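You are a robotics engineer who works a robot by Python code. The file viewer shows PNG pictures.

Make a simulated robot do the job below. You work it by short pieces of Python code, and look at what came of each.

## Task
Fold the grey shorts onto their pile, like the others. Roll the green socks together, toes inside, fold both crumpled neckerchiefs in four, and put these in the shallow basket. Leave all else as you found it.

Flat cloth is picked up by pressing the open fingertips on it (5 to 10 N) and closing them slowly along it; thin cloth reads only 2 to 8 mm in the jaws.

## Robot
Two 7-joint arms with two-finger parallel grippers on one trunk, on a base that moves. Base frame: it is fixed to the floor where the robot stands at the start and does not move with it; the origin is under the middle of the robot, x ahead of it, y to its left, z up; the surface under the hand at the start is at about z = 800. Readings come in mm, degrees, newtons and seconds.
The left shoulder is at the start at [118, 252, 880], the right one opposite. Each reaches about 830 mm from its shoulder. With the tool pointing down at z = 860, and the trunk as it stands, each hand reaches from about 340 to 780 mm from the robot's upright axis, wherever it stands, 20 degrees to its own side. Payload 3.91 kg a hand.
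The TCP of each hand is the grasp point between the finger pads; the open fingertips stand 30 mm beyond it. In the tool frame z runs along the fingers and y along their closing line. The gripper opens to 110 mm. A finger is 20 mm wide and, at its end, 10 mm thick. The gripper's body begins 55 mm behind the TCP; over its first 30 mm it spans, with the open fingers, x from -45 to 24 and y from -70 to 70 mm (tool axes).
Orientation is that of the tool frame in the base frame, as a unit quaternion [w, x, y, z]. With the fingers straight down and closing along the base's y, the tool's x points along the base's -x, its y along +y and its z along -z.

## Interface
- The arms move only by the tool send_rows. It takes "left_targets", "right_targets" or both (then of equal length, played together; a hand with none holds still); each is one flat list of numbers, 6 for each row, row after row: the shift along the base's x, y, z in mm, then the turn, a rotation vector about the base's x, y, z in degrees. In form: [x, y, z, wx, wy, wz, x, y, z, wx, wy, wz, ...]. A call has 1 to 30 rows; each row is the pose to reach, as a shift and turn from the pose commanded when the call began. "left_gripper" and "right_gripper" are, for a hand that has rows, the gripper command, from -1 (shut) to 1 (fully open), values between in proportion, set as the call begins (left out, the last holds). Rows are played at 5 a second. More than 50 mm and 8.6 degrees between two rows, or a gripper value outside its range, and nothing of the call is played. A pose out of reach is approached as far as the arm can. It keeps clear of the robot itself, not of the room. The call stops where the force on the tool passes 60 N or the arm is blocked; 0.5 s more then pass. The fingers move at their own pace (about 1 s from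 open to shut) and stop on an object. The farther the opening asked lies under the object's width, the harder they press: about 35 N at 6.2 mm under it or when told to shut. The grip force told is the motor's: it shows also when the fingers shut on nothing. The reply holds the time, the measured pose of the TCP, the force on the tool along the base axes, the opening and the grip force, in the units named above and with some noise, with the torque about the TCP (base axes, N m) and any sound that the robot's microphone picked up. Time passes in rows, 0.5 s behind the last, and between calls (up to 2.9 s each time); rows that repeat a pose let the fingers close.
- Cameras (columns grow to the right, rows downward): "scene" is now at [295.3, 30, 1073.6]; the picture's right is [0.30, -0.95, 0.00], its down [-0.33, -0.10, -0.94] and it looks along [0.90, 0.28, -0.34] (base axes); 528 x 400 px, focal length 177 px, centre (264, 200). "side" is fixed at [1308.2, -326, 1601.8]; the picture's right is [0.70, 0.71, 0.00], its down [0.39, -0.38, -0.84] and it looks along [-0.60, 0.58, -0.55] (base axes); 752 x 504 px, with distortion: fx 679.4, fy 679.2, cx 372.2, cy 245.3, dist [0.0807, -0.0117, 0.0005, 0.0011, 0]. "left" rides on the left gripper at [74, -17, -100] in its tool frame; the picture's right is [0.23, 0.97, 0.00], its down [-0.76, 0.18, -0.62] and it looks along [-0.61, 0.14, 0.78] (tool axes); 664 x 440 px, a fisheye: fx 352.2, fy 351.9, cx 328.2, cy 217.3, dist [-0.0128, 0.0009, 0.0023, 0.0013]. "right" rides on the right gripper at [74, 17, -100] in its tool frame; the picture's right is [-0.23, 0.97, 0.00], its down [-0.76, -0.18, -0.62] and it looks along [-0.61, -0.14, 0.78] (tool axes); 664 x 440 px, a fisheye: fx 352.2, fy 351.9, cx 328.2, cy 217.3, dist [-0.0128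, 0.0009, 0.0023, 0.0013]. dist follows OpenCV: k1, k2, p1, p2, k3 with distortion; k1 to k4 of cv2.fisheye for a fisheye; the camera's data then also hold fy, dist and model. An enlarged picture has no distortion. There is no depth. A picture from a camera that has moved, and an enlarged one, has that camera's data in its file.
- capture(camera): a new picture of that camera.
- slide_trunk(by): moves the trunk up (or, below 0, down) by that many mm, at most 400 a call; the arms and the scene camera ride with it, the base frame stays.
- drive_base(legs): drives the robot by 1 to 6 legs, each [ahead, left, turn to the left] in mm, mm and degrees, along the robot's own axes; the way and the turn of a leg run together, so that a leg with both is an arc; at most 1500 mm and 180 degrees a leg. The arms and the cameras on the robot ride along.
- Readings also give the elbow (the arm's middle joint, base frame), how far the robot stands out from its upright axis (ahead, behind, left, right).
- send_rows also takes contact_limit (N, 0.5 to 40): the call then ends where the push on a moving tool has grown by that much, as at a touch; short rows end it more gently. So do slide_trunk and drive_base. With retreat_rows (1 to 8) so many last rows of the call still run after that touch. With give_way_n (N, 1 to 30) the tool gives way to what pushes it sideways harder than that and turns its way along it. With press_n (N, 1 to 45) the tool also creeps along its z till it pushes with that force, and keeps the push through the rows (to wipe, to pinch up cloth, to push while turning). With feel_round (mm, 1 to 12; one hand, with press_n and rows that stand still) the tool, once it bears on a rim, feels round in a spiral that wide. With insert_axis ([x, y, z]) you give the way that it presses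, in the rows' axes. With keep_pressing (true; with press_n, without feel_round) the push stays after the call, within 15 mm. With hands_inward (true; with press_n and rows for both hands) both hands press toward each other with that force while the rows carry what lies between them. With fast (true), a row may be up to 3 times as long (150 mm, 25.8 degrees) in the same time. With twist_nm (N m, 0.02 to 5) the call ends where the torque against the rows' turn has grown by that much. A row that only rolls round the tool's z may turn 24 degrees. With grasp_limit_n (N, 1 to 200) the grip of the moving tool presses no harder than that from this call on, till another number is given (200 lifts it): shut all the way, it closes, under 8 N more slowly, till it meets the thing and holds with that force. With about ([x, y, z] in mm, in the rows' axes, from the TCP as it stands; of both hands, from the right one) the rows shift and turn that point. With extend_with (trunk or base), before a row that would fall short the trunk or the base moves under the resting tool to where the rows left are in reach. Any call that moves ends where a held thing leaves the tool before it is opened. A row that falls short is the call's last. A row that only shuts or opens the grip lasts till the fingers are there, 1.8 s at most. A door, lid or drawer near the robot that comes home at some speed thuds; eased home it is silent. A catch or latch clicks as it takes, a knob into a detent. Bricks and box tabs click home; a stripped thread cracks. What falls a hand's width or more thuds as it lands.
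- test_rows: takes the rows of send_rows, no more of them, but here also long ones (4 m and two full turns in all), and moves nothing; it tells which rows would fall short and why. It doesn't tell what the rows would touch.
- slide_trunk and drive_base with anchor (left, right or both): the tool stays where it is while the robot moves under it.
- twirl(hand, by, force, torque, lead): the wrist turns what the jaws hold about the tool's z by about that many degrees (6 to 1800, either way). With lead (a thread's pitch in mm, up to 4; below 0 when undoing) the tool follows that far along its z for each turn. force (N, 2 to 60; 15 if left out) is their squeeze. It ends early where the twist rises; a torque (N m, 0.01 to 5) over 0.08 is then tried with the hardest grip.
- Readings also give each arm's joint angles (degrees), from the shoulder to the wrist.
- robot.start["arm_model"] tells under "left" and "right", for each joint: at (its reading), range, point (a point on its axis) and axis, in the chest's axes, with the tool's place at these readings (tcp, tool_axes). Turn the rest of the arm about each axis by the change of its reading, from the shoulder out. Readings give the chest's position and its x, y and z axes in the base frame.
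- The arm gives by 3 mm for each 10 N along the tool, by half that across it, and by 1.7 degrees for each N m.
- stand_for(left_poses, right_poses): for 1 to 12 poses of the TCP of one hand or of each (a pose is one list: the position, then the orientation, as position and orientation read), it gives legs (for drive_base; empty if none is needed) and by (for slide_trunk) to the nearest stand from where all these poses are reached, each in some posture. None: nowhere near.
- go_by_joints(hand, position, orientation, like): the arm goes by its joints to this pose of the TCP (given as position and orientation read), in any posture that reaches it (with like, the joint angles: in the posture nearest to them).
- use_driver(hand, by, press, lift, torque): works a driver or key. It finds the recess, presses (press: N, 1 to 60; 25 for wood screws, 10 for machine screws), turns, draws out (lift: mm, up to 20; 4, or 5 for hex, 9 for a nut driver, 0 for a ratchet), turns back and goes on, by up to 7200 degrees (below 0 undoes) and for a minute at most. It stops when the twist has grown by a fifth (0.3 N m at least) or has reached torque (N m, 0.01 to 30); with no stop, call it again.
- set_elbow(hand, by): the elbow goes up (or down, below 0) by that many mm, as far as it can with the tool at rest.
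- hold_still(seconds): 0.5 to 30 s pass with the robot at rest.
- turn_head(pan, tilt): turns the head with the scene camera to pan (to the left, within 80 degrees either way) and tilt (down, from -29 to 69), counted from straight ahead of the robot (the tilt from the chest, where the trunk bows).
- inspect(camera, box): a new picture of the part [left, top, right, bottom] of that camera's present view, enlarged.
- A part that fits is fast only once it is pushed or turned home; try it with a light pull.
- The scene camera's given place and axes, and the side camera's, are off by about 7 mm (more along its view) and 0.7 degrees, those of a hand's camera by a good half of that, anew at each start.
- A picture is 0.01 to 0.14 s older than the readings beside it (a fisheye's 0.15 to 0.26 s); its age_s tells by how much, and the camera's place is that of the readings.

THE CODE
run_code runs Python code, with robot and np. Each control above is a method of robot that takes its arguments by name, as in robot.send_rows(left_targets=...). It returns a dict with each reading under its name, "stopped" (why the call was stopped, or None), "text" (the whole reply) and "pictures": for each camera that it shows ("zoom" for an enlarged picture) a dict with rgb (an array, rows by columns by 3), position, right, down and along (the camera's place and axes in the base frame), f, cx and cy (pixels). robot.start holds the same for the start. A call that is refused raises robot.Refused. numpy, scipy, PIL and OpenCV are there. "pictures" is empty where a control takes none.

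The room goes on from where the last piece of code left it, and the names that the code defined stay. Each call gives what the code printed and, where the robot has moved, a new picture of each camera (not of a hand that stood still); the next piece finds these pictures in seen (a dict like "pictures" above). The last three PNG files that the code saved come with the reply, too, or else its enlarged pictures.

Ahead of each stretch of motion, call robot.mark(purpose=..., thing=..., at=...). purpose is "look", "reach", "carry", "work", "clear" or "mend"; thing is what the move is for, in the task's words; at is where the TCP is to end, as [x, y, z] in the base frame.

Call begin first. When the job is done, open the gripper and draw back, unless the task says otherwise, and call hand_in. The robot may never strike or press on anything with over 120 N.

Request:
begin()

```text
The code runs in /workdir/runs/start0.
time_s: 0.0
left_position: [331.7, 496.8, 980.1]
left_orientation: [0.004, 0.003, 1.0, -0.002]
left_wrist_force: [0.0, 0.0, 0.0]
left_ft_torque: [0.0, 0.0, 0.0]
left_opening: 109.9
left_grip_force: 0.1
left_joint angles: [71.2, 136.1, -12.4, 105.5, 135.3, -98.8, 1.8]
left_elbow: [30.1, 487.2, 1099.9]
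right_position: [426.8, 57.1, 1037.1]
right_orientation: [0.002, -0.003, 1.0, -0.001]
right_wrist_force: [0.0, 0.0, 0.0]
right_ft_torque: [0.0, 0.0, 0.0]
right_opening: 109.9
right_grip_force: 0.0
right_joint angles: [168.4, -2.1, -71.4, 70.3, -58.6, 115.1, -94.8]
right_elbow: [380.0, -211.0, 1083.1]
trunk travel left (down, up): [-144.0, 370.0]
robot x, y, heading: [0.7, -3.8, -0.2]
stands out: [480.0, 320.0, 570.0, 310.0]
chest position: [103.0, -0.2, 893.1]
chest axes: [[0.7395, 0.0, -0.6731], [0.0, 1.0, 0.0], [0.6731, 0.0, 0.7395]]
head pan, tilt: [17.3, 20.1]
at 0 s; pictures: scene, right, left, side
```

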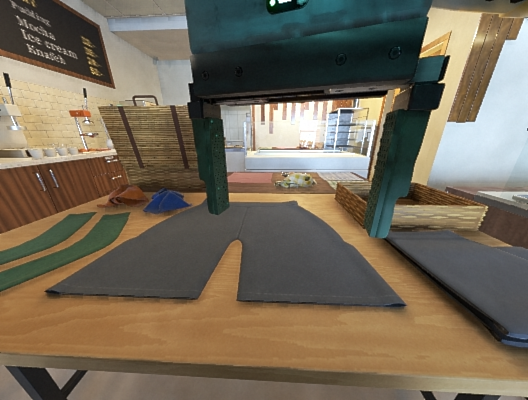

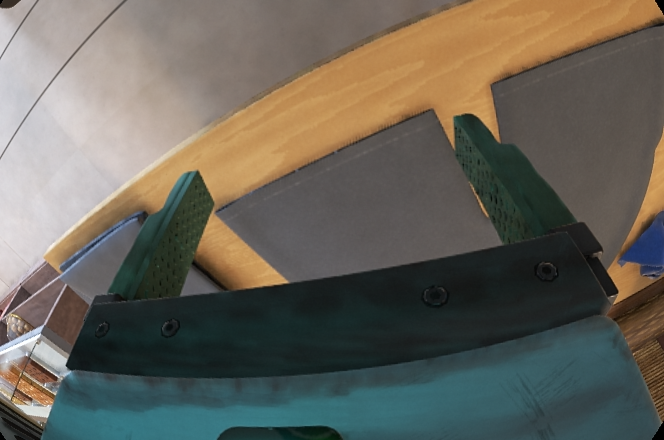

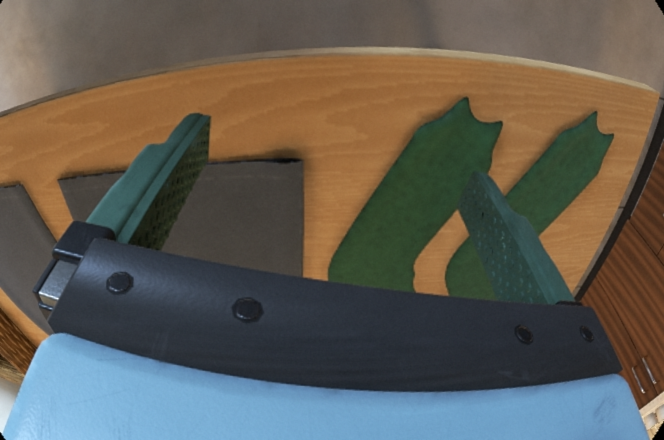

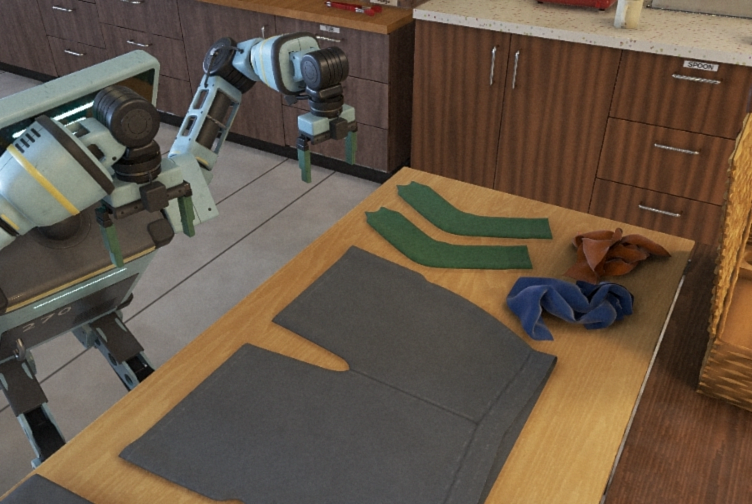

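```python
import numpy as np, cv2
from PIL import Image
s=robot.start
for k,v in s.items():
    if k not in('pictures','text'): print(k,v)
for c,p in s['pictures'].items():
    print(c,{k:(v if k!='rgb' else v.shape) for k,v in p.items()})
print([m for m in dir(robot) if not m.startswith('_')])
r=robot.inspect(camera='scene',box=[330,160,528,360])
r=robot.inspect(camera='side',box=[480,200,700,360])
r=robot.inspect(camera='side',box=[350,160,570,300])
```

```text
stopped None
time_s 0.0
left_position [331.7, 496.8, 980.1]
left_orientation [0.004, 0.003, 1.0, -0.002]
left_wrist_force [0.0, 0.0, 0.0]
left_ft_torque [0.0, 0.0, 0.0]
left_opening 109.9
left_grip_force 0.1
left_joint angles [71.2, 136.1, -12.4, 105.5, 135.3, -98.8, 1.8]
left_elbow [30.1, 487.2, 1099.9]
right_position [426.8, 57.1, 1037.1]
right_orientation [0.002, -0.003, 1.0, -0.001]
right_wrist_force [0.0, 0.0, 0.0]
right_ft_torque [0.0, 0.0, 0.0]
right_opening 109.9
right_grip_force 0.0
right_joint angles [168.4, -2.1, -71.4, 70.3, -58.6, 115.1, -94.8]
right_elbow [380.0, -211.0, 1083.1]
trunk travel left (down, up) [-144.0, 370.0]
robot x, y, heading [0.7, -3.8, -0.2]
stands out [480.0, 320.0, 570.0, 310.0]
chest position [103.0, -0.2, 893.1]
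chest axes [[0.7395, 0.0, -0.6731], [0.0, 1.0, 0.0], [0.6731, 0.0, 0.7395]]
head pan, tilt [17.3, 20.1]
arm_model {'left': {'at': [71.16, 136.1, -12.37, 105.48, 135.35, -98.82, 1.8], 'range': [[-66.0, 170.0], [-23.0, 147.0], [-147.0, 147.0], [2.0, 144.0], [-164.0, 164.0], [-115.0, 115.0], [-172.0, 172.0]], 'point': [[20.0, 182.0, 0.0], [20.0, 252.0, 0.0], [-48.1, 321.2, 23.2], [-193.3, 487.4, 103.7], [-148.2, 505.1, 194.4], [-18.4, 497.6, 357.9], [18.9, 497.3, 317.5]], 'axis': [[0.0, -1.0, 0.0], [0.3229, 0.0, 0.9464], [0.6819, -0.6934, -0.2327], [0.5719, 0.7038, -0.4215], [-0.6214, 0.0363, -0.7826], [-0.0304, -0.9993, -0.0221], [-0.6783, 0.0044, 0.7347]], 'slides': [False, False, False, False, False, False, False], 'tcp': [110.5, 496.7, 218.3], 'tool_axes': [[-0.7347, 0.0059, -0.6783], [0.0073, 1.0, 0.0008], [0.6783, -0.0044, -0.7347]]}, 'right': {'at': [168.44, -2.08, -71.36, 70.25, -58.63, 115.08, -94.84], 'range': [[-66.0, 170.0], [-23.0, 147.0], [-147.0, 147.0], [2.0, 144.0], [-164.0, 164.0], [-115.0, 115.0], [-172.0, 172.0]], 'point': [[20.0, -182.0, 0.0], [20.0, -252.0, 0.0], [40.0, -248.4, 97.7], [77.1, -211.5, 326.7], [63.0, -131.3, 389.4], [14.2, 57.4, 464.5], [51.4, 57.4, 423.9]], 'axis': [[0.0, -1.0, 0.0], [0.9797, 0.0, -0.2005], [0.2003, 0.0362, 0.9791], [-0.926, -0.3195, 0.2013], [-0.2336, 0.9035, 0.3595], [-0.7353, 0.0778, -0.6732], [0.6752, -0.0012, -0.7376]], 'slides': [False, False, False, False, False, False, False], 'tcp': [142.5, 57.2, 324.4], 'tool_axes': [[-0.7376, -0.0066, -0.6752], [-0.004, 1.0, -0.0054], [0.6752, -0.0012, -0.7376]]}}
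scene {'position': array([ 295.3,   30. , 1073.6]), 'right': array([ 0.2978, -0.9546,  0.    ]), 'down': array([-0.3273, -0.1021, -0.9394]), 'along': array([ 0.8968,  0.2797, -0.3429]), 'f': 176.9, 'cx': 264.0, 'cy': 200.0, 'age_s': 0.036, 'rgb': (400, 528, 3)}
right {'position': array([ 352.9,   74.2, 1137.5]), 'right': array([0.2194, 0.9756, 0.0013]), 'down': array([ 0.7613, -0.1721,  0.6251]), 'along': array([ 0.6101, -0.1361, -0.7806]), 'f': 352.2, 'cx': 328.2, 'cy': 217.3, 'fy': 351.9, 'dist': array([-0.0128,  0.0009,  0.0023,  0.0013]), 'model': 'fisheye', 'age_s': 0.196, 'rgb': (440, 664, 3)}
left {'position': array([ 257.1,  480.1, 1079.3]), 'right': array([-0.2228,  0.9749, -0.004 ]), 'down': array([0.7581, 0.1759, 0.6279]), 'along': array([ 0.6129,  0.1369, -0.7782]), 'f': 352.2, 'cx': 328.2, 'cy': 217.3, 'fy': 351.9, 'dist': array([-0.0128,  0.0009,  0.0023,  0.0013]), 'model': 'fisheye', 'age_s': 0.221, 'rgb': (440, 664, 3)}
side {'position': array([1308.2, -326. , 1601.8]), 'right': array([0.6999, 0.7143, 0.    ]), 'down': array([ 0.3924, -0.3845, -0.8356]), 'along': array([-0.5968,  0.5848, -0.5494]), 'f': 679.4, 'cx': 372.2, 'cy': 245.3, 'fy': 679.2, 'dist': array([ 0.0807, -0.0117,  0.0005,  0.0011,  0.    ]), 'model': 'radial', 'age_s': 0.032, 'rgb': (504, 752, 3)}
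['Refused', 'start']
at 0 s; pictures: 002_zoom.png, 003_zoom.png, 004_zoom.png
```

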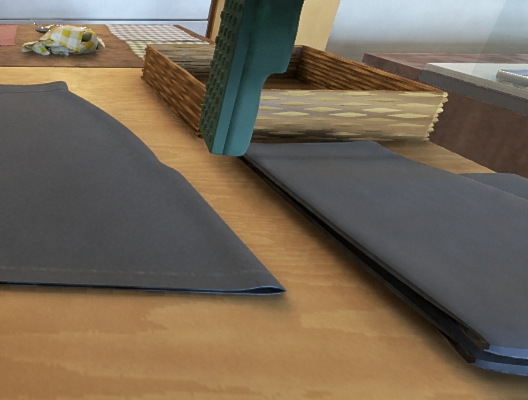

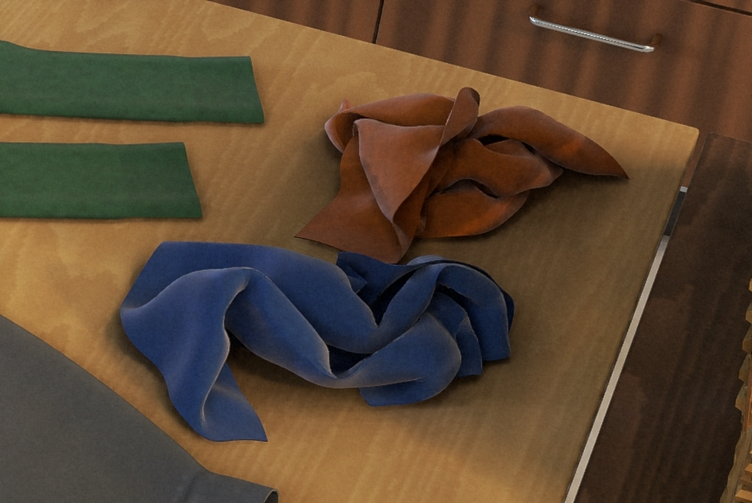

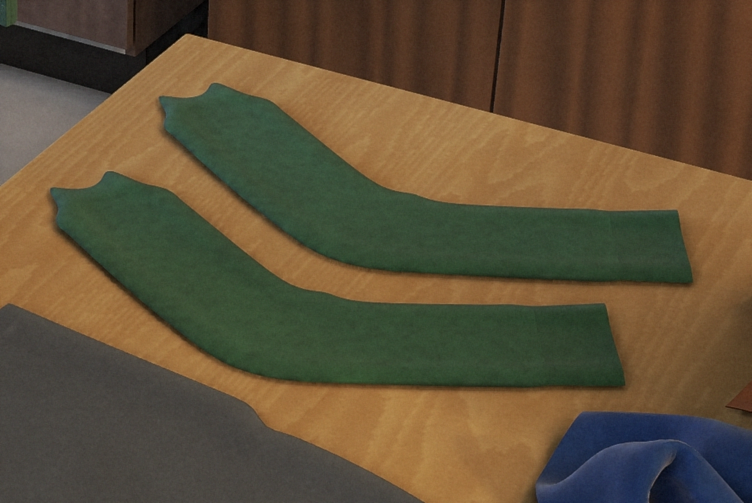

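```python
import numpy as np, cv2
from PIL import Image, ImageDraw
from scipy.spatial.transform import Rotation as Rot
def proj(p,P):
    P=np.atleast_2d(np.asarray(P,float))
    d=P-np.asarray(p['position'])
    x=d@p['right'];y=d@p['down'];z=d@p['along']
    f=p['f'];fy=p.get('fy',f);m=p.get('model')
    if m=='fisheye':
        k=p['dist'];r=np.hypot(x,y);th=np.arctan2(r,z)
        td=th*(1+k[0]*th**2+k[1]*th**4+k[2]*th**6+k[3]*th**8)
        s=td/np.maximum(r,1e-9);u=x*s;v=y*s;ok=th<1.35
    else:
        ok=z>1;z=np.where(ok,z,1);u=x/z;v=y/z
        if m=='radial':
            k1,k2,p1,p2,k3=p['dist'];r2=u*u+v*v;ok&=r2<1.2
            c=1+k1*r2+k2*r2**2+k3*r2**3
            u,v=u*c+2*p1*u*v+p2*(r2+2*u*u), v*c+p1*(r2+2*v*v)+2*p2*u*v
    o=np.stack([f*u+p['cx'],fy*v+p['cy']],1);o[~ok]=-1e4
    return o
def ray(p,uv):
    uv=np.atleast_2d(np.asarray(uv,float))
    f=p['f'];fy=p.get('fy',f);m=p.get('model')
    u=(uv[:,0]-p['cx'])/f;v=(uv[:,1]-p['cy'])/fy
    if m=='fisheye':
        k=p['dist'];td=np.hypot(u,v);th=td.copy()
        for _ in range(20): th=td/(1+k[0]*th**2+k[1]*th**4+k[2]*th**6+k[3]*th**8)
        s=np.sin(th)/np.maximum(td,1e-9);d=np.stack([u*s,v*s,np.cos(th)],1)
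    else:
        if m=='radial':
            K=np.array([[f,0,p['cx']],[0,fy,p['cy']],[0,0,1]])
            o=cv2.undistortPoints(uv.reshape(-1,1,2),K,np.array(p['dist'])).reshape(-1,2);u,v=o[:,0],o[:,1]
        d=np.stack([u,v,np.ones_like(u)],1)
    D=d@np.stack([p['right'],p['down'],p['along']])
    return D/np.linalg.norm(D,axis=1,keepdims=True)
def onz(p,uv,z=800):
    D=ray(p,uv);o=np.asarray(p['position']);t=(z-o[2])/D[:,2]
    return (o+D*t[:,None]).round(1)
def tri(*obs):
    A=np.zeros((3,3));b=np.zeros(3);L=[]
    for p,uv in obs:
        d=ray(p,uv)[0];M=np.eye(3)-np.outer(d,d);A+=M;b+=M@p['position'];L.append((M,p['position']))
    X=np.linalg.solve(A,b)
    return X.round(1),[round(float(np.linalg.norm(M@(X-o))),1) for M,o in L]
def top(p,xr=(250,1050),yr=(-600,900),z=800,sc=0.8,name=None,grid=50,pts=None):
    # up in picture = +x, left = +y
    W=int((yr[1]-yr[0])*sc);H=int((xr[1]-xr[0])*sc)
    X=xr[1]-(np.arange(H)+.5)/sc;Y=yr[1]-(np.arange(W)+.5)/sc
    XX,YY=np.meshgrid(X,Y,indexing='ij')
    uv=proj(p,np.stack([XX.ravel(),YY.ravel(),np.full(XX.size,z)],1)).astype(np.float32)
    im=cv2.remap(np.ascontiguousarray(p['rgb']),uv[:,0].reshape(H,W),uv[:,1].reshape(H,W),cv2.INTER_CUBIC)
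    if name:
        im2=im.copy()
        if grid:
            ov=im2.copy()
            for x in range(int(np.ceil(xr[0]/grid))*grid,int(xr[1])+1,grid):
                r=int((xr[1]-x)*sc);cv2.line(ov,(0,r),(W,r),(255,255,255),1)
            for y in range(int(np.ceil(yr[0]/grid))*grid,int(yr[1])+1,grid):
                c=int((yr[1]-y)*sc);cv2.line(ov,(c,0),(c,H),(255,255,255),1)
            im2=cv2.addWeighted(ov,0.25,im2,0.75,0)
            st=grid if grid*sc>=45 else 2*grid
            for x in range(int(np.ceil(xr[0]/st))*st,int(xr[1])+1,st):
                cv2.putText(im2,str(x),(2,int((xr[1]-x)*sc)+4),cv2.FONT_HERSHEY_SIMPLEX,0.4,(255,255,0),1)
            for y in range(int(np.ceil(yr[0]/st))*st,int(yr[1])+1,st):
                cv2.putText(im2,str(y),(int((yr[1]-y)*sc)-12,H-4),cv2.FONT_HERSHEY_SIMPLEX,0.4,(0,255,255),1)
        if pts is not None:
            for q in pts: cv2.circle(im2,(int((yr[1]-q[1])*sc),int((xr[1]-q[0])*sc)),3,(255,0,0),-1)
        Image.fromarray(im2).save(name)
    return im
P0=robot.start['pictures']
top(P0['scene'],name='t_scene.png');top(P0['side'],name='t_side.png');top(P0['right'],name='t_right.png');
```

```text
at 0 s; pictures: t_scene.png, t_side.png, t_right.png
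```

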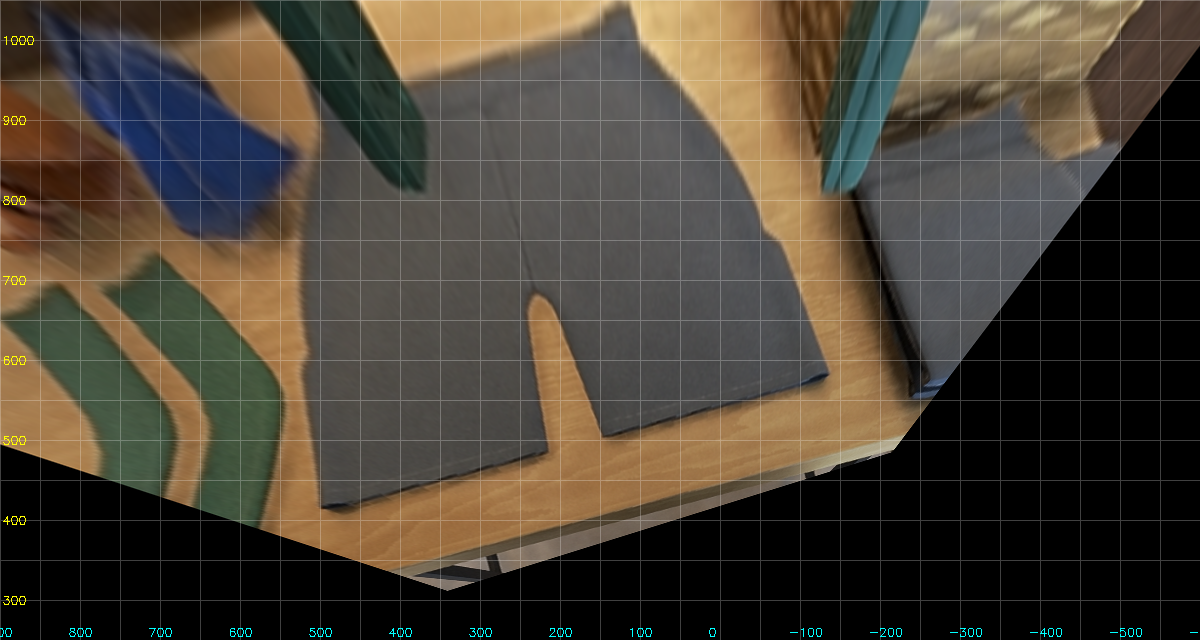

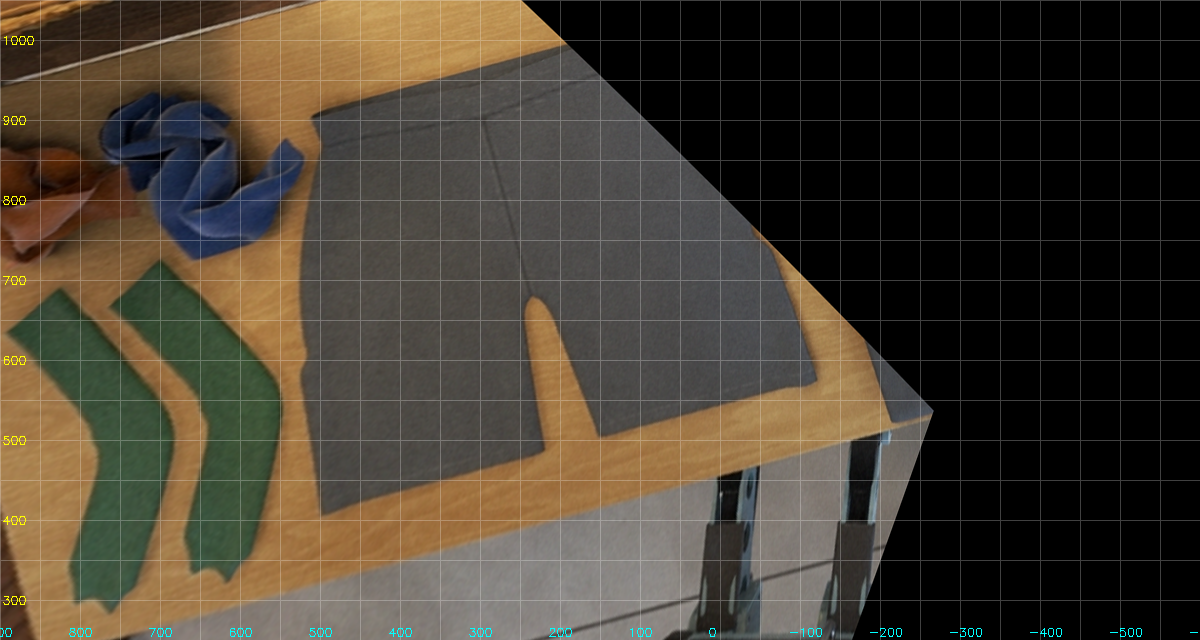

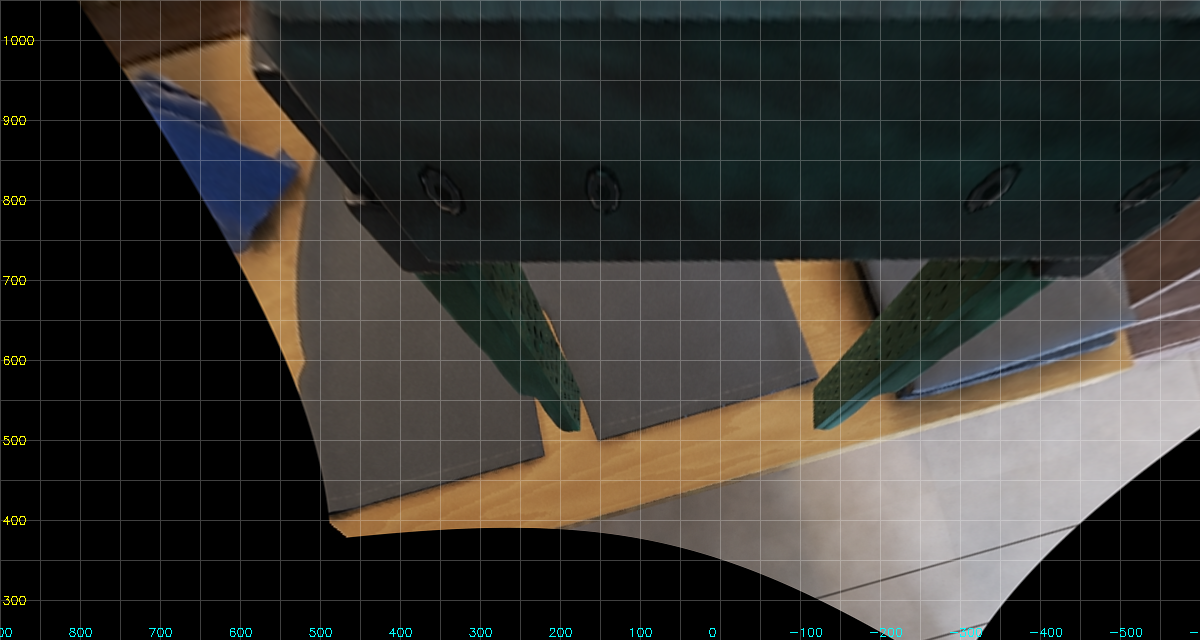

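```python
robot.mark(purpose='look',thing='pile of folded shorts',at=[426.8,57.1,1037.1])
r=robot.turn_head(pan=-35,tilt=35)
print(r['text'])
p=robot.capture(camera='scene')['pictures']['scene']
top(p,xr=(450,1250),yr=(-750,250),sc=1.0,name='a.png');
```

```text
time_s: 1.2
left_position: [331.7, 496.8, 980.1]
left_orientation: [0.004, 0.003, 1.0, -0.003]
left_wrist_force: [0.0, -0.1, 0.0]
left_ft_torque: [0.01, 0.0, 0.0]
left_opening: 109.9
left_grip_force: 0.0
left_joint angles: [71.2, 136.1, -12.4, 105.5, 135.3, -98.8, 1.8]
left_elbow: [30.1, 487.2, 1099.9]
right_position: [426.8, 57.1, 1037.1]
right_orientation: [0.002, -0.003, 1.0, -0.001]
right_wrist_force: [0.1, 0.0, 0.1]
right_ft_torque: [0.0, 0.01, 0.01]
right_opening: 109.9
right_grip_force: 0.0
right_joint angles: [168.4, -2.1, -71.4, 70.3, -58.6, 115.1, -94.8]
right_elbow: [380.0, -211.9, 1083.1]
trunk travel left (down, up): [-144.0, 370.0]
robot x, y, heading: [0.7, -3.8, -0.2]
stands out: [480.0, 320.0, 570.0, 310.0]
chest position: [103.0, -0.2, 893.1]
chest axes: [[0.7395, 0.0, -0.6731], [0.0, 1.0, 0.0], [0.6731, 0.0, 0.7395]]
head pan, tilt: [0.5, 24.8]
cut short: leg 1
at 1 s; pictures: scene, side, a.png
```

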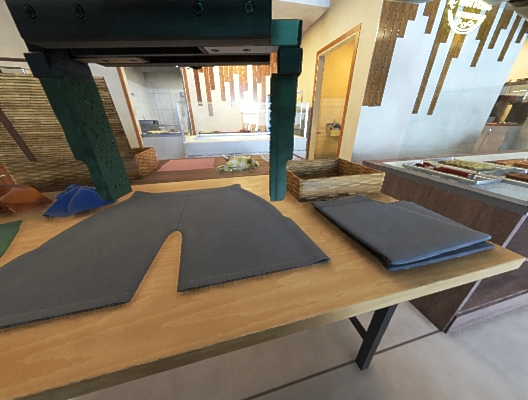

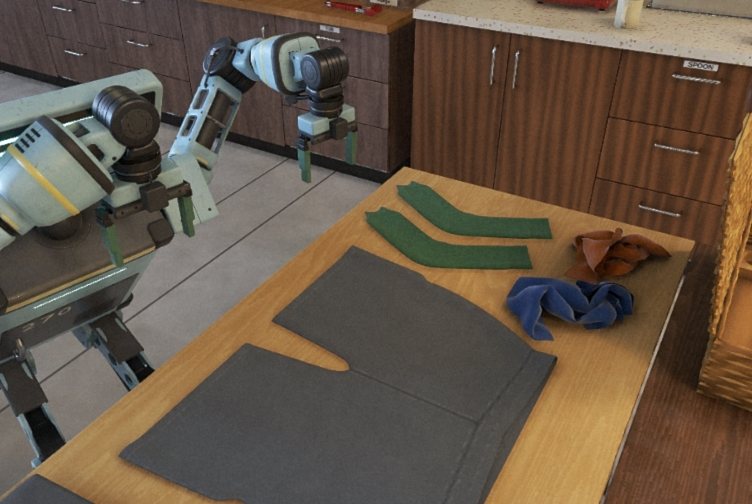

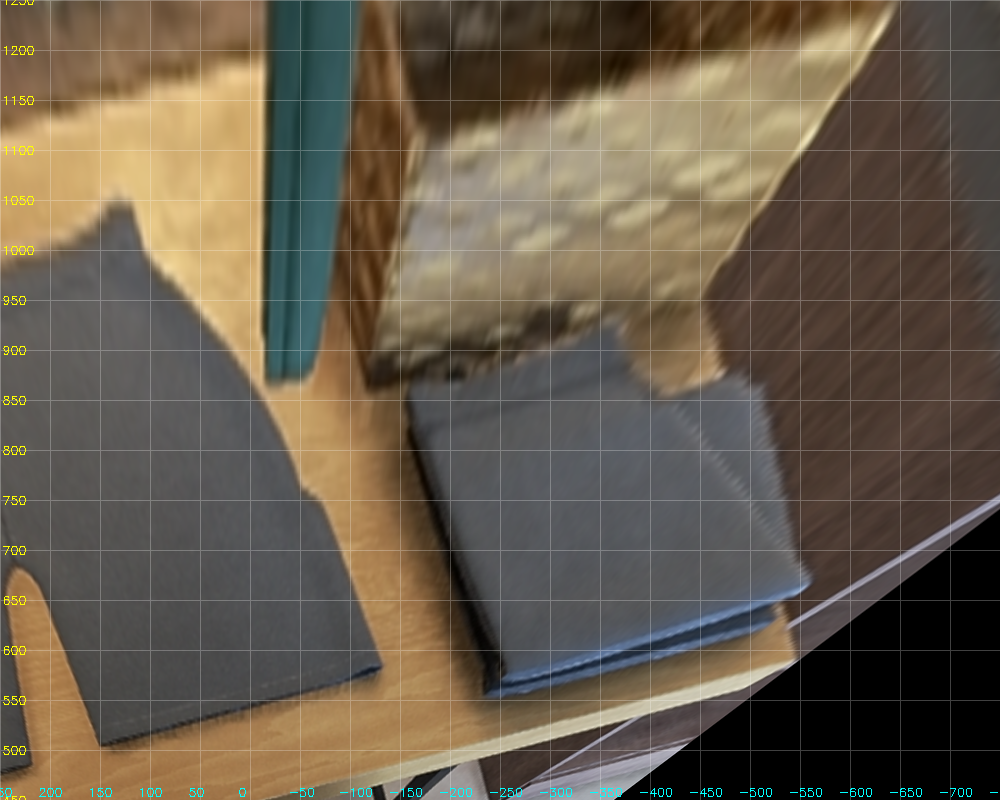

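```python
P1=p
z1=robot.inspect(camera='scene',box=[300,160,510,320])['pictures']['zoom']
z2=robot.inspect(camera='scene',box=[370,200,500,298])['pictures']['zoom']
z3=robot.inspect(camera='scene',box=[275,140,405,238])['pictures']['zoom']
print({k:(v if k!='rgb' else v.shape) for k,v in z1.items()})
```

```text
{'position': array([2.9870e+02, 9.0000e-01, 1.0652e+03]), 'right': array([ 0.0089, -1.    ,  0.    ]), 'down': array([-0.42  , -0.0037, -0.9075]), 'along': array([ 0.9075,  0.008 , -0.4201]), 'f': 442.4, 'cx': -88.5, 'cy': 100.0, 'age_s': 0.03, 'rgb': (400, 528, 3)}
at 1 s; pictures: 008_zoom.png, 009_zoom.png, 010_zoom.png
```

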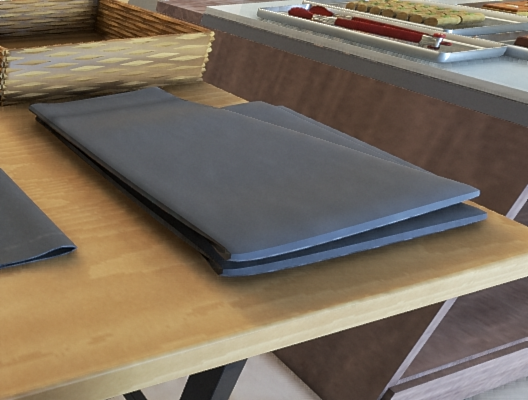

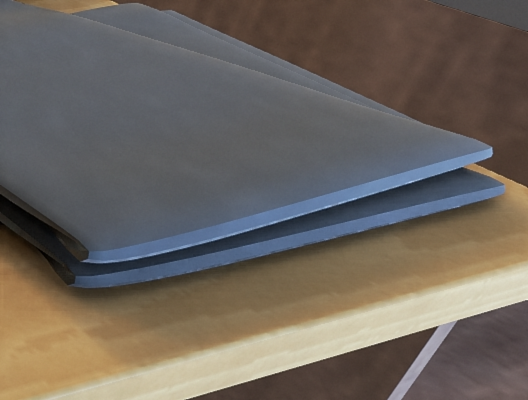

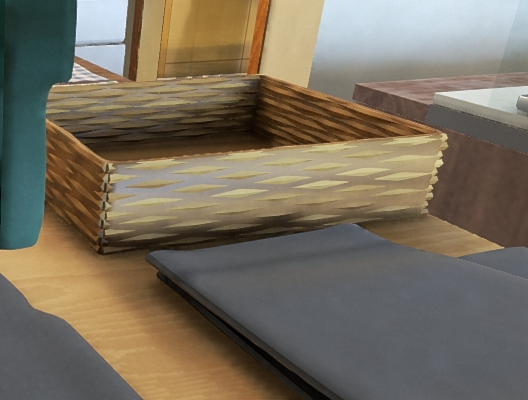

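```python
S=P0['side'];C=P0['scene']
# triangulate some corners
for n,a,b in [('Lhem_out',(353,245),(45,293)),('Lhem_in',(272,321),(198,298)),('Rhem_in',(247,343),(238,301)),('Rhem_out',(119,455),(407,305)),('crotch',(349,368),(239,239))]:
    print(n,tri((S,a),(C,b)),onz(S,a),onz(C,b))
e=onz(S,[(404,167),(33,470),(200,333),(695,241),(612,480)])
print(e)
d=e[0]-e[1];print(np.degrees(np.arctan2(-d[0],d[1])))
print(onz(P1,[(528,258),(300,311),(100,369)]))
print(onz(C,[(0,354),(264,365),(527,377)]))
for nm,f in [('stand_for',robot.stand_for)]:
    print(f.__doc__)
```

```text
Lhem_out (array([411.7, 494.1, 800.9]), [2.8, 2.8]) [[407.5 498.8 800. ]] [[411.7 490.3 800. ]]
Lhem_in (array([488.9, 217.6, 798.5]), [2.4, 2.4]) [[489.1 219.5 800. ]] [[486.8 213.6 800. ]]
Rhem_in (array([505.9, 147.9, 798. ]), [4.2, 4.2]) [[506.4 151.6 800. ]] [[502.6 142.6 800. ]]
Rhem_out (array([ 577.1, -127.5,  806.2]), [6.7, 6.7]) [[ 574.9 -120.   800. ]] [[ 581.9 -137.9  800. ]]
crotch (array([683.2, 228.3, 803.7]), [4.8, 4.8]) [[678.2 236.7 800. ]] [[684.6 225.  800. ]]
[[ 230.2  846.1  800. ]
 [ 513.8 -215.6  800. ]
 [ 425.5  108.   800. ]
 [ 906.2 1030.3  800. ]
 [1094.7  349.7  800. ]]
14.955598421169512
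[[ 588.1 -548.1  800. ]
 [ 471.8  -52.1  800. ]
 [ 401.3  192.8  800. ]]
[[ 334.8  410.8  800. ]
 [ 428.1   71.4  800. ]
 [ 511.2 -234.8  800. ]]
None
at 1 s; pictures: none, as the robot has not moved
```

```python
TH=np.radians(15.0)
RT=np.array([[np.cos(TH),-np.sin(TH),0],[np.sin(TH),np.cos(TH),0],[0,0,1]])  # table->base
def B(t): return np.asarray(t,float)@RT.T
def T(b): return np.asarray(b,float)@RT
def tcam(p):
    q=dict(p)
    for k in('position','right','down','along'): q[k]=T(p[k])
    return q
def ttop(p,ur=(400,1200),vr=(-750,800),z=800,sc=0.8,name='a.png',grid=50,pts=None):
    return top(tcam(p),xr=ur,yr=vr,z=z,sc=sc,name=name,grid=grid,pts=pts)
def tz(p,uv,z=800): return onz(tcam(p),uv,z)
ttop(S,name='a.png',vr=(-400,800),sc=1.0);ttop(P1,name='b.png',vr=(-750,450),z=800,sc=1.0);ttop(z1,name='c.png',ur=(400,900),vr=(-750,-250),z=825,sc=1.6)
print('pile top',tz(z1,[(230,252),(479,190),(30,105),(157,86)],825))
print('pile bottom',tz(z1,[(220,276),(486,219)],800))
print('basket bottom',tz(z3,[(103,255),(428,213)],800))
for h in(870,880,890): print(h,tz(z3,[(107,164),(445,135),(260,74),(47,84)],h))
```

```text
pile top [[ 472.1 -367.9  825. ]
 [ 477.4 -651.5  825. ]
 [ 739.2 -347.3  825. ]
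 [ 750.7 -547.6  825. ]]
pile bottom [[ 472.9 -368.6  800. ]
 [ 466.2 -657.9  800. ]]
basket bottom [[ 791.7 -336.4  800. ]
 [ 799.5 -682.5  800. ]]
870 [[ 823.4 -348.4  870. ]
 [ 822.7 -702.4  870. ]
 [1118.1 -708.7  870. ]
 [1131.5 -412.8  870. ]]
880 [[ 796.  -334.5  880. ]
 [ 795.3 -670.3  880. ]
 [1075.7 -676.3  880. ]
 [1088.3 -395.5  880. ]]
890 [[ 768.6 -320.5  890. ]
 [ 768.  -638.2  890. ]
 [1033.2 -644.   890. ]
 [1045.1 -378.3  890. ]]
at 1 s; pictures: a.png, b.png, c.png
```

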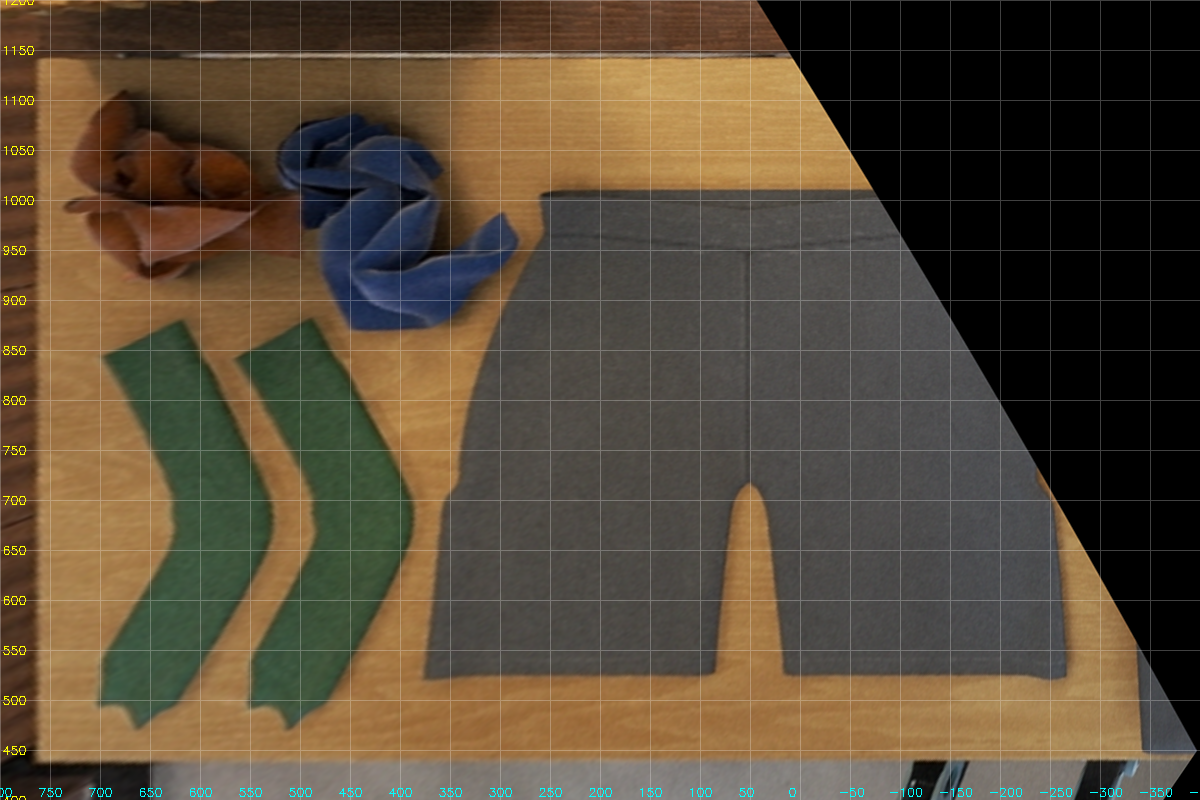

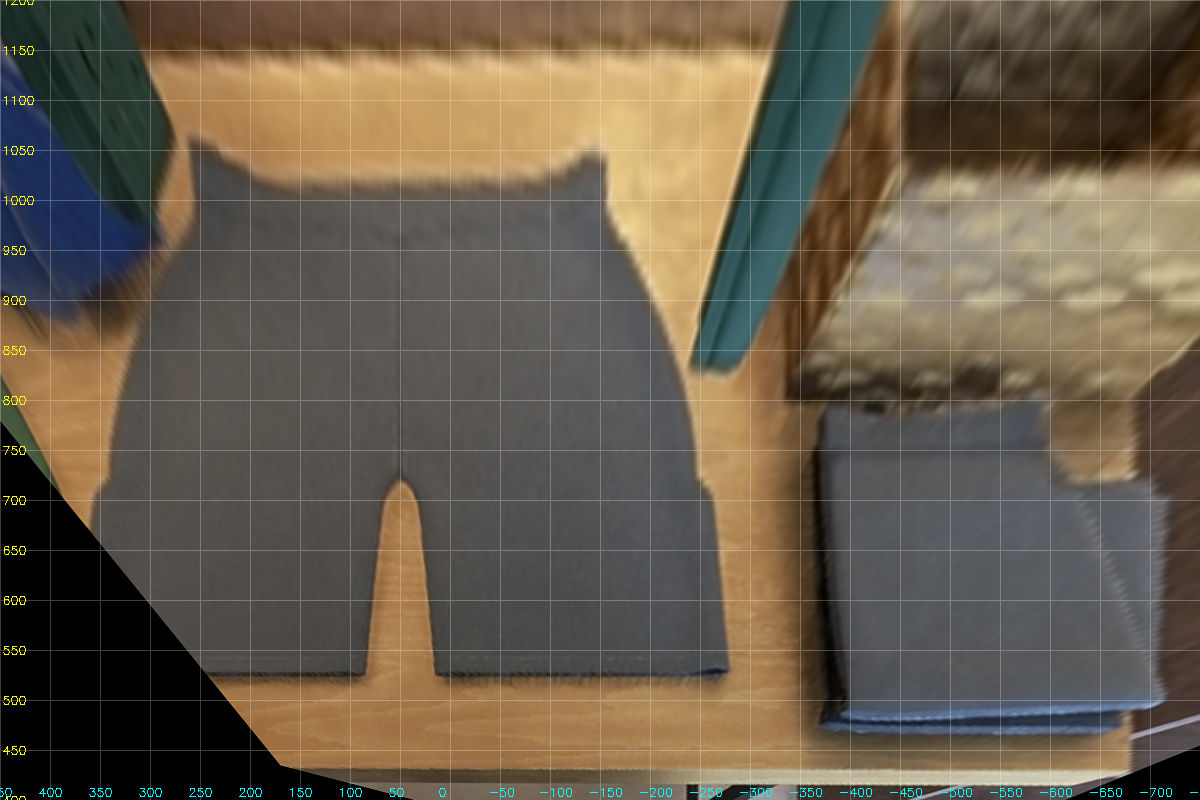

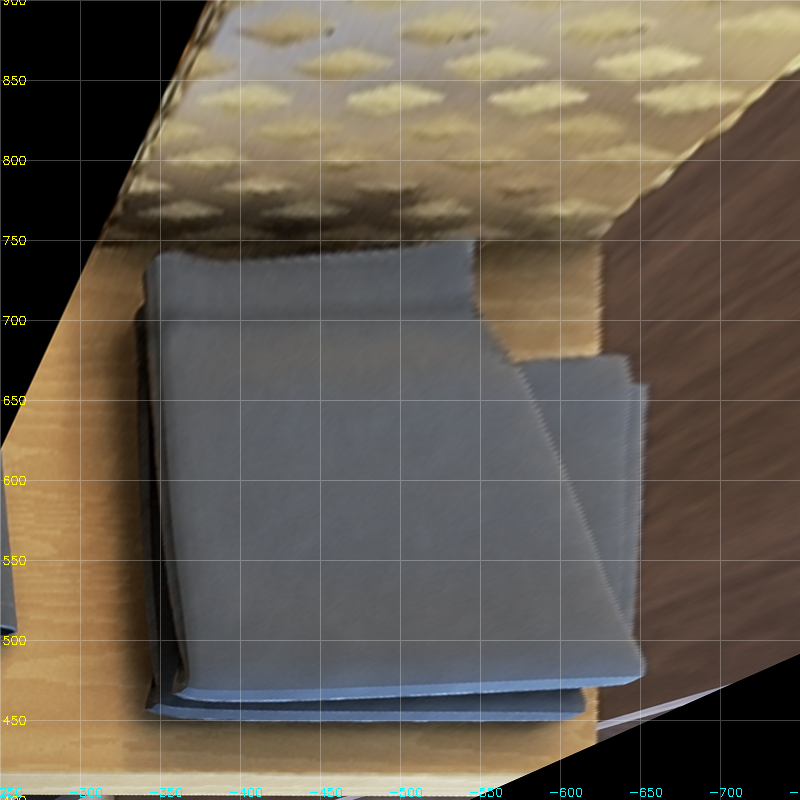

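```python
print('right leg foot',tz(P1,[(362,367),(357,360),(368,362)],0))
for z in(760,700,600): print(z,tz(P1,[(385,308),(353,320)],z),tz(C,[(25,370),(78,372),(428,393),(478,395)],z))
robot.inspect(camera='side',box=[0,60,300,480]);
robot.inspect(camera='scene',box=[300,270,470,400]);
AM=robot.start['arm_model']
def fk(hand,q):
    m=AM[hand];R=np.eye(3);t=np.zeros(3);pts=[];axs=[]
    for i in range(7):
        p=np.array(m['point'][i]);a=np.array(m['axis'][i]);a=a/np.linalg.norm(a)
        pts.append(R@p+t);axs.append(R@a)
        Ri=Rot.from_rotvec(a*np.radians(q[i]-m['at'][i])).as_matrix()
        t=R@(p-Ri@p)+t;R=R@Ri
    return R@np.array(m['tcp'])+t,R@np.array(m['tool_axes']).T,np.array(pts),np.array(axs)
CH=np.array(s['chest axes']).T;CP=np.array(s['chest position'])
for h in('left','right'):
    x,R,pts,_=fk(h,s[h+'_joint angles']);print(CH@x+CP,(CH@R).round(2));print((pts@CH.T+CP).round())
    print(fk(h,[0]*7)[0].round(),fk(h,[0]*7)[2].round(),fk(h,[0]*7)[3].round(2))
def quat(R):
    q=Rot.from_matrix(R).as_quat();return [float(q[3]),float(q[0]),float(q[1]),float(q[2])]
def Rq(q): return Rot.from_quat([q[1],q[2],q[3],q[0]]).as_matrix()
RD=np.diag([-1.,1,-1])
def ori(yaw=0,pitch=0,roll=0):
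    # in table frame: fingers down, closing along V; yaw about z; pitch>0 leans fingertips ahead(+U), roll>0 leans fingertips left(+V); gives base-frame R
    return RT@Rot.from_euler('x',roll,degrees=True).as_matrix()@Rot.from_euler('y',-pitch,degrees=True).as_matrix()@Rot.from_euler('z',yaw,degrees=True).as_matrix()@RD
def pose(t,R): return [float(v) for v in B(t)]+quat(R)
print(robot.stand_for(left_poses=[pose([545,355,830],ori())],right_poses=[pose([990,240,830],ori())])['text'])
print(robot.stand_for(left_poses=[pose([545,355,830],ori()),pose([545,-250,830],ori())],right_poses=[pose([990,240,830],ori()),pose([990,-140,830],ori())])['text'])
```

```text
right leg foot [[ 585.9 -630.6    0. ]
 [ 614.4 -626.7    0. ]
 [ 594.5 -672.5    0. ]]
760 [[ 432.6 -335.   760. ]
 [ 429.3 -265.9  760. ]] [[ 432.6  298.6  760. ]
 [ 433.5  220.9  760. ]
 [ 431.1 -254.6  760. ]
 [ 431.8 -317.3  760. ]]
700 [[ 460.9 -385.8  700. ]
 [ 456.9 -303.2  700. ]] [[ 459.3  364.8  700. ]
 [ 460.4  272.3  700. ]
 [ 457.6 -294.2  700. ]
 [ 458.4 -368.9  700. ]]
600 [[ 508.1 -470.5  600. ]
 [ 503.  -365.2  600. ]] [[ 503.9  475.2  600. ]
 [ 505.2  357.8  600. ]
 [ 501.6 -360.3  600. ]
 [ 502.6 -454.9  600. ]]
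[331.58319235 496.68264088 980.10854828] [[-1.    0.01  0.01]
 [ 0.01  1.   -0.  ]
 [-0.01 -0.   -1.  ]]
[[ 118.  182.  880.]
 [ 118.  252.  880.]
 [  83.  321.  943.]
 [  30.  487. 1100.]
 [ 124.  505. 1137.]
 [ 330.  497. 1170.]
 [ 331.  497. 1115.]]
[  20.  252. -830.] [[  20.  182.    0.]
 [  20.  252.    0.]
 [  20.  252. -100.]
 [  50.  252. -333.]
 [  20.  252. -431.]
 [  20.  252. -640.]
 [  20.  252. -695.]] [[ 0. -1.  0.]
 [ 1.  0.  0.]
 [-0.  0.  1.]
 [-0. -1.  0.]
 [ 0.  0.  1.]
 [-0. -1. -0.]
 [ 0. -0.  1.]]
[ 426.61477837   57.03136799 1036.51551167] [[-1.   -0.01  0.  ]
 [-0.01  1.   -0.  ]
 [-0.   -0.   -1.  ]]
[[ 118. -182.  880.]
 [ 118. -252.  880.]
 [ 198. -249.  938.]
 [ 380. -212. 1083.]
 [ 412. -131. 1138.]
 [ 426.   58. 1226.]
 [ 426.   57. 1171.]]
[  20. -252. -830.] [[  20. -182.    0.]
 [  20. -252.    0.]
 [  20. -252. -100.]
 [  50. -252. -333.]
 [  20. -252. -431.]
 [  20. -252. -640.]
 [  20. -252. -695.]] [[ 0. -1.  0.]
 [-1.  0.  0.]
 [-0. -0. -1.]
 [-0. -1.  0.]
 [ 0. -0. -1.]
 [-0. -1.  0.]
 [ 0. -0. -1.]]
legs: [[225.0, 225.0, 0.0], [0.0, 0.0, 60.0]]
by: 200.0
legs: None
by: None
at 1 s; pictures: scene, side, 011_zoom.png, 012_zoom.png
```

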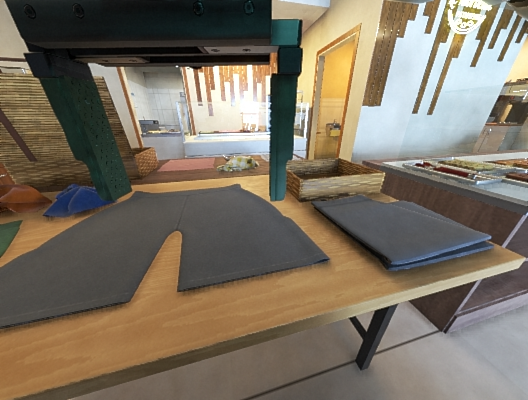

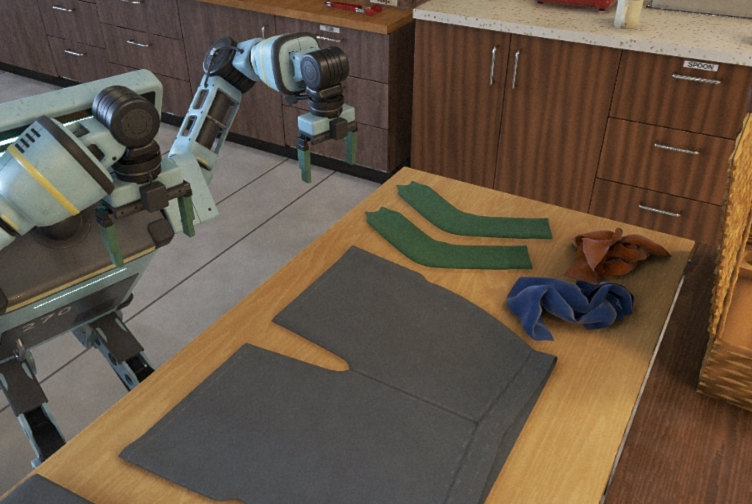

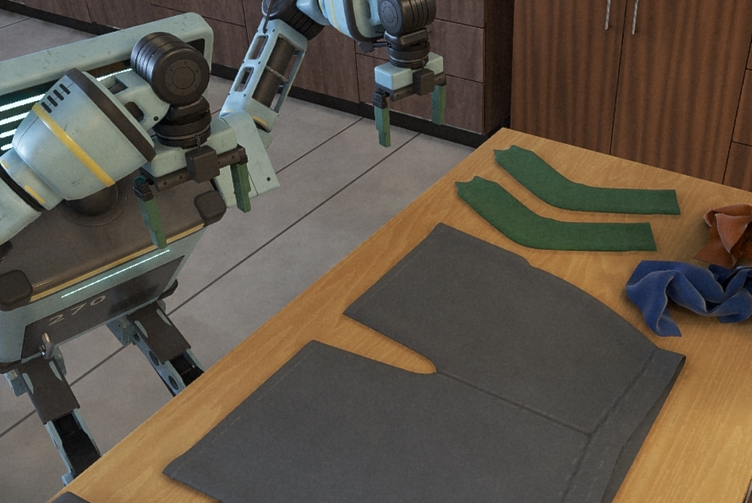

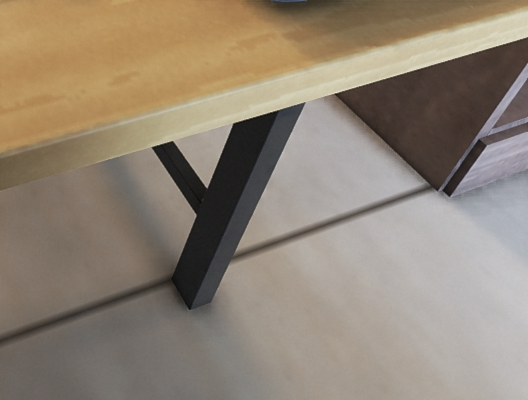

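```python
robot.mark(purpose='reach',thing='grey shorts',at=[float(v) for v in B([990,240,830])])
r=robot.slide_trunk(by=200)
print(r['text'])
```

```text
time_s: 4.2
left_position: [332.0, 497.0, 1179.8]
left_orientation: [0.004, 0.003, 1.0, -0.003]
left_wrist_force: [-0.1, 0.3, -0.2]
left_ft_torque: [-0.05, -0.01, 0.0]
left_opening: 109.9
left_grip_force: 0.0
left_joint angles: [49.7, 121.0, 6.6, 99.8, 125.8, -108.3, 12.2]
left_elbow: [46.9, 536.0, 1254.9]
right_position: [427.3, 57.4, 1235.9]
right_orientation: [0.001, -0.003, 1.0, -0.001]
right_wrist_force: [-0.5, 0.2, -0.2]
right_ft_torque: [-0.02, -0.06, 0.0]
right_opening: 109.9
right_grip_force: 0.0
right_joint angles: [157.7, -4.0, -76.1, 60.6, -60.9, 115.2, -104.6]
right_elbow: [334.8, -199.2, 1282.1]
trunk travel left (down, up): [-344.0, 170.0]
robot x, y, heading: [0.8, -3.8, -0.2]
stands out: [470.0, 310.0, 610.0, 310.0]
chest position: [57.0, 0.1, 1090.4]
chest axes: [[0.856, 0.0, -0.5169], [0.0, 1.0, 0.0], [0.5169, 0.0, 0.856]]
head pan, tilt: [0.5, 24.8]
at 4 s; pictures: scene, right, left, side
```

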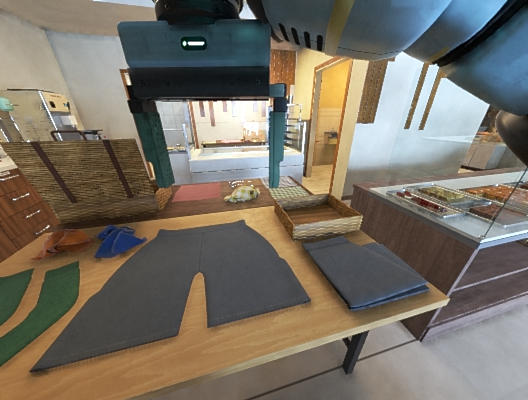

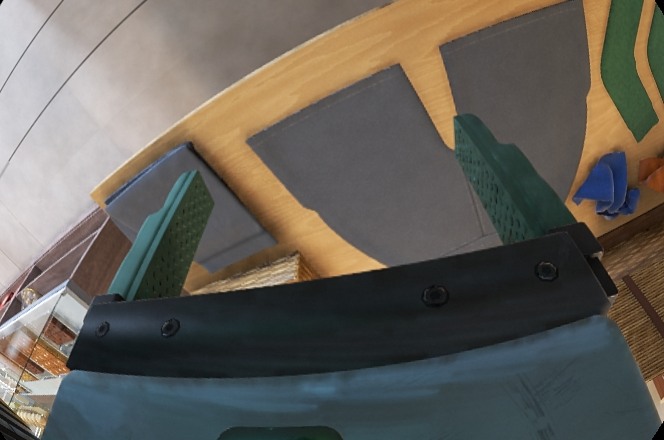

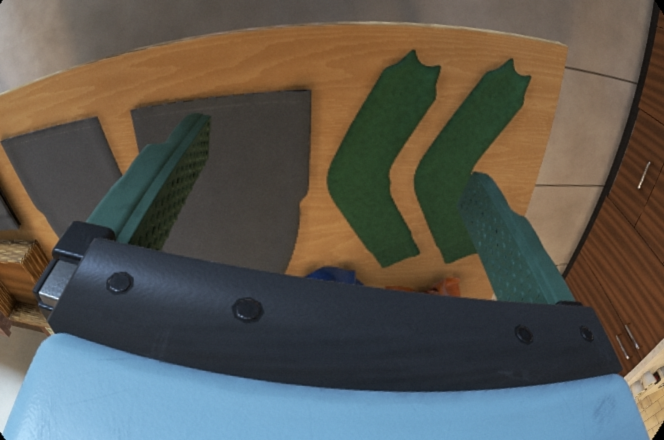

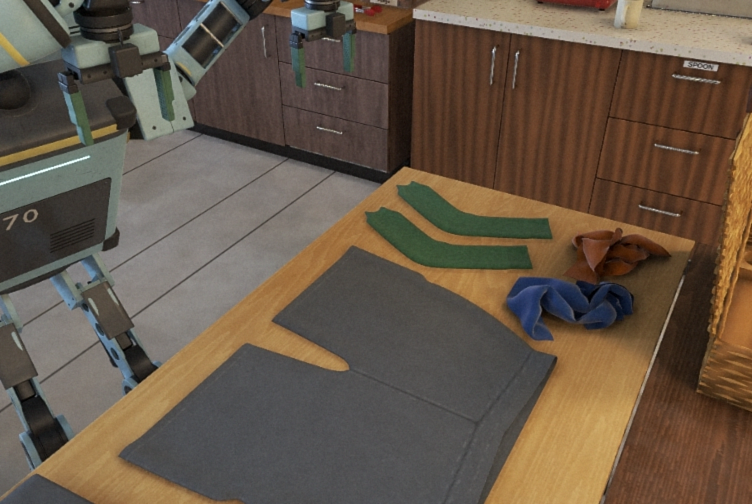

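```python
st=r
S=seen['side'];P2=seen['scene']
def ony(p,uv,y):
    D=ray(p,uv);o=np.asarray(p['position']);t=(y-o[1])/D[:,1]
    return (o+D*t[:,None]).round()
for y in(100,150,200): print(y,ony(S,[(128,112),(122,140),(118,240),(100,262),(110,300),(125,335),(140,375)],y).tolist())
for y in(-80,-120): print(y,ony(S,[(15,345),(30,385),(55,440)],y).tolist())
print('logo',ony(S,[(0,222),(0,185),(0,140)],0))
robot.inspect(camera='side',box=[0,60,300,480]);
z4=robot.inspect(camera='scene',box=[265,180,455,324])['pictures']['zoom']
ttop(z4,name='c.png',ur=(400,1150),vr=(-750,-250),z=830,sc=1.2)
print(P2['position'])
```

```text
100 [[340.0, 100.0, 1195.0], [295.0, 100.0, 1134.0], [175.0, 100.0, 886.0], [49.0, 100.0, 772.0], [48.0, 100.0, 670.0], [83.0, 100.0, 591.0], [113.0, 100.0, 489.0]]
150 [[226.0, 150.0, 1147.0], [176.0, 150.0, 1079.0], [42.0, 150.0, 802.0], [-99.0, 150.0, 675.0], [-100.0, 150.0, 560.0], [-60.0, 150.0, 472.0], [-27.0, 150.0, 358.0]]
200 [[113.0, 200.0, 1100.0], [58.0, 200.0, 1024.0], [-91.0, 200.0, 718.0], [-247.0, 200.0, 577.0], [-248.0, 200.0, 451.0], [-204.0, 200.0, 353.0], [-167.0, 200.0, 228.0]]
-80 [[-64.0, -80.0, 583.0], [-63.0, -80.0, 462.0], [-13.0, -80.0, 319.0]]
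-120 [[160.0, -120.0, 748.0], [160.0, -120.0, 647.0], [202.0, -120.0, 527.0]]
logo [[-191.    0.  809.]
 [ -88.    0.  941.]
 [  16.    0. 1072.]]
[2.3320e+02 9.0000e-01 1.2795e+03]
at 4 s; pictures: c.png
```

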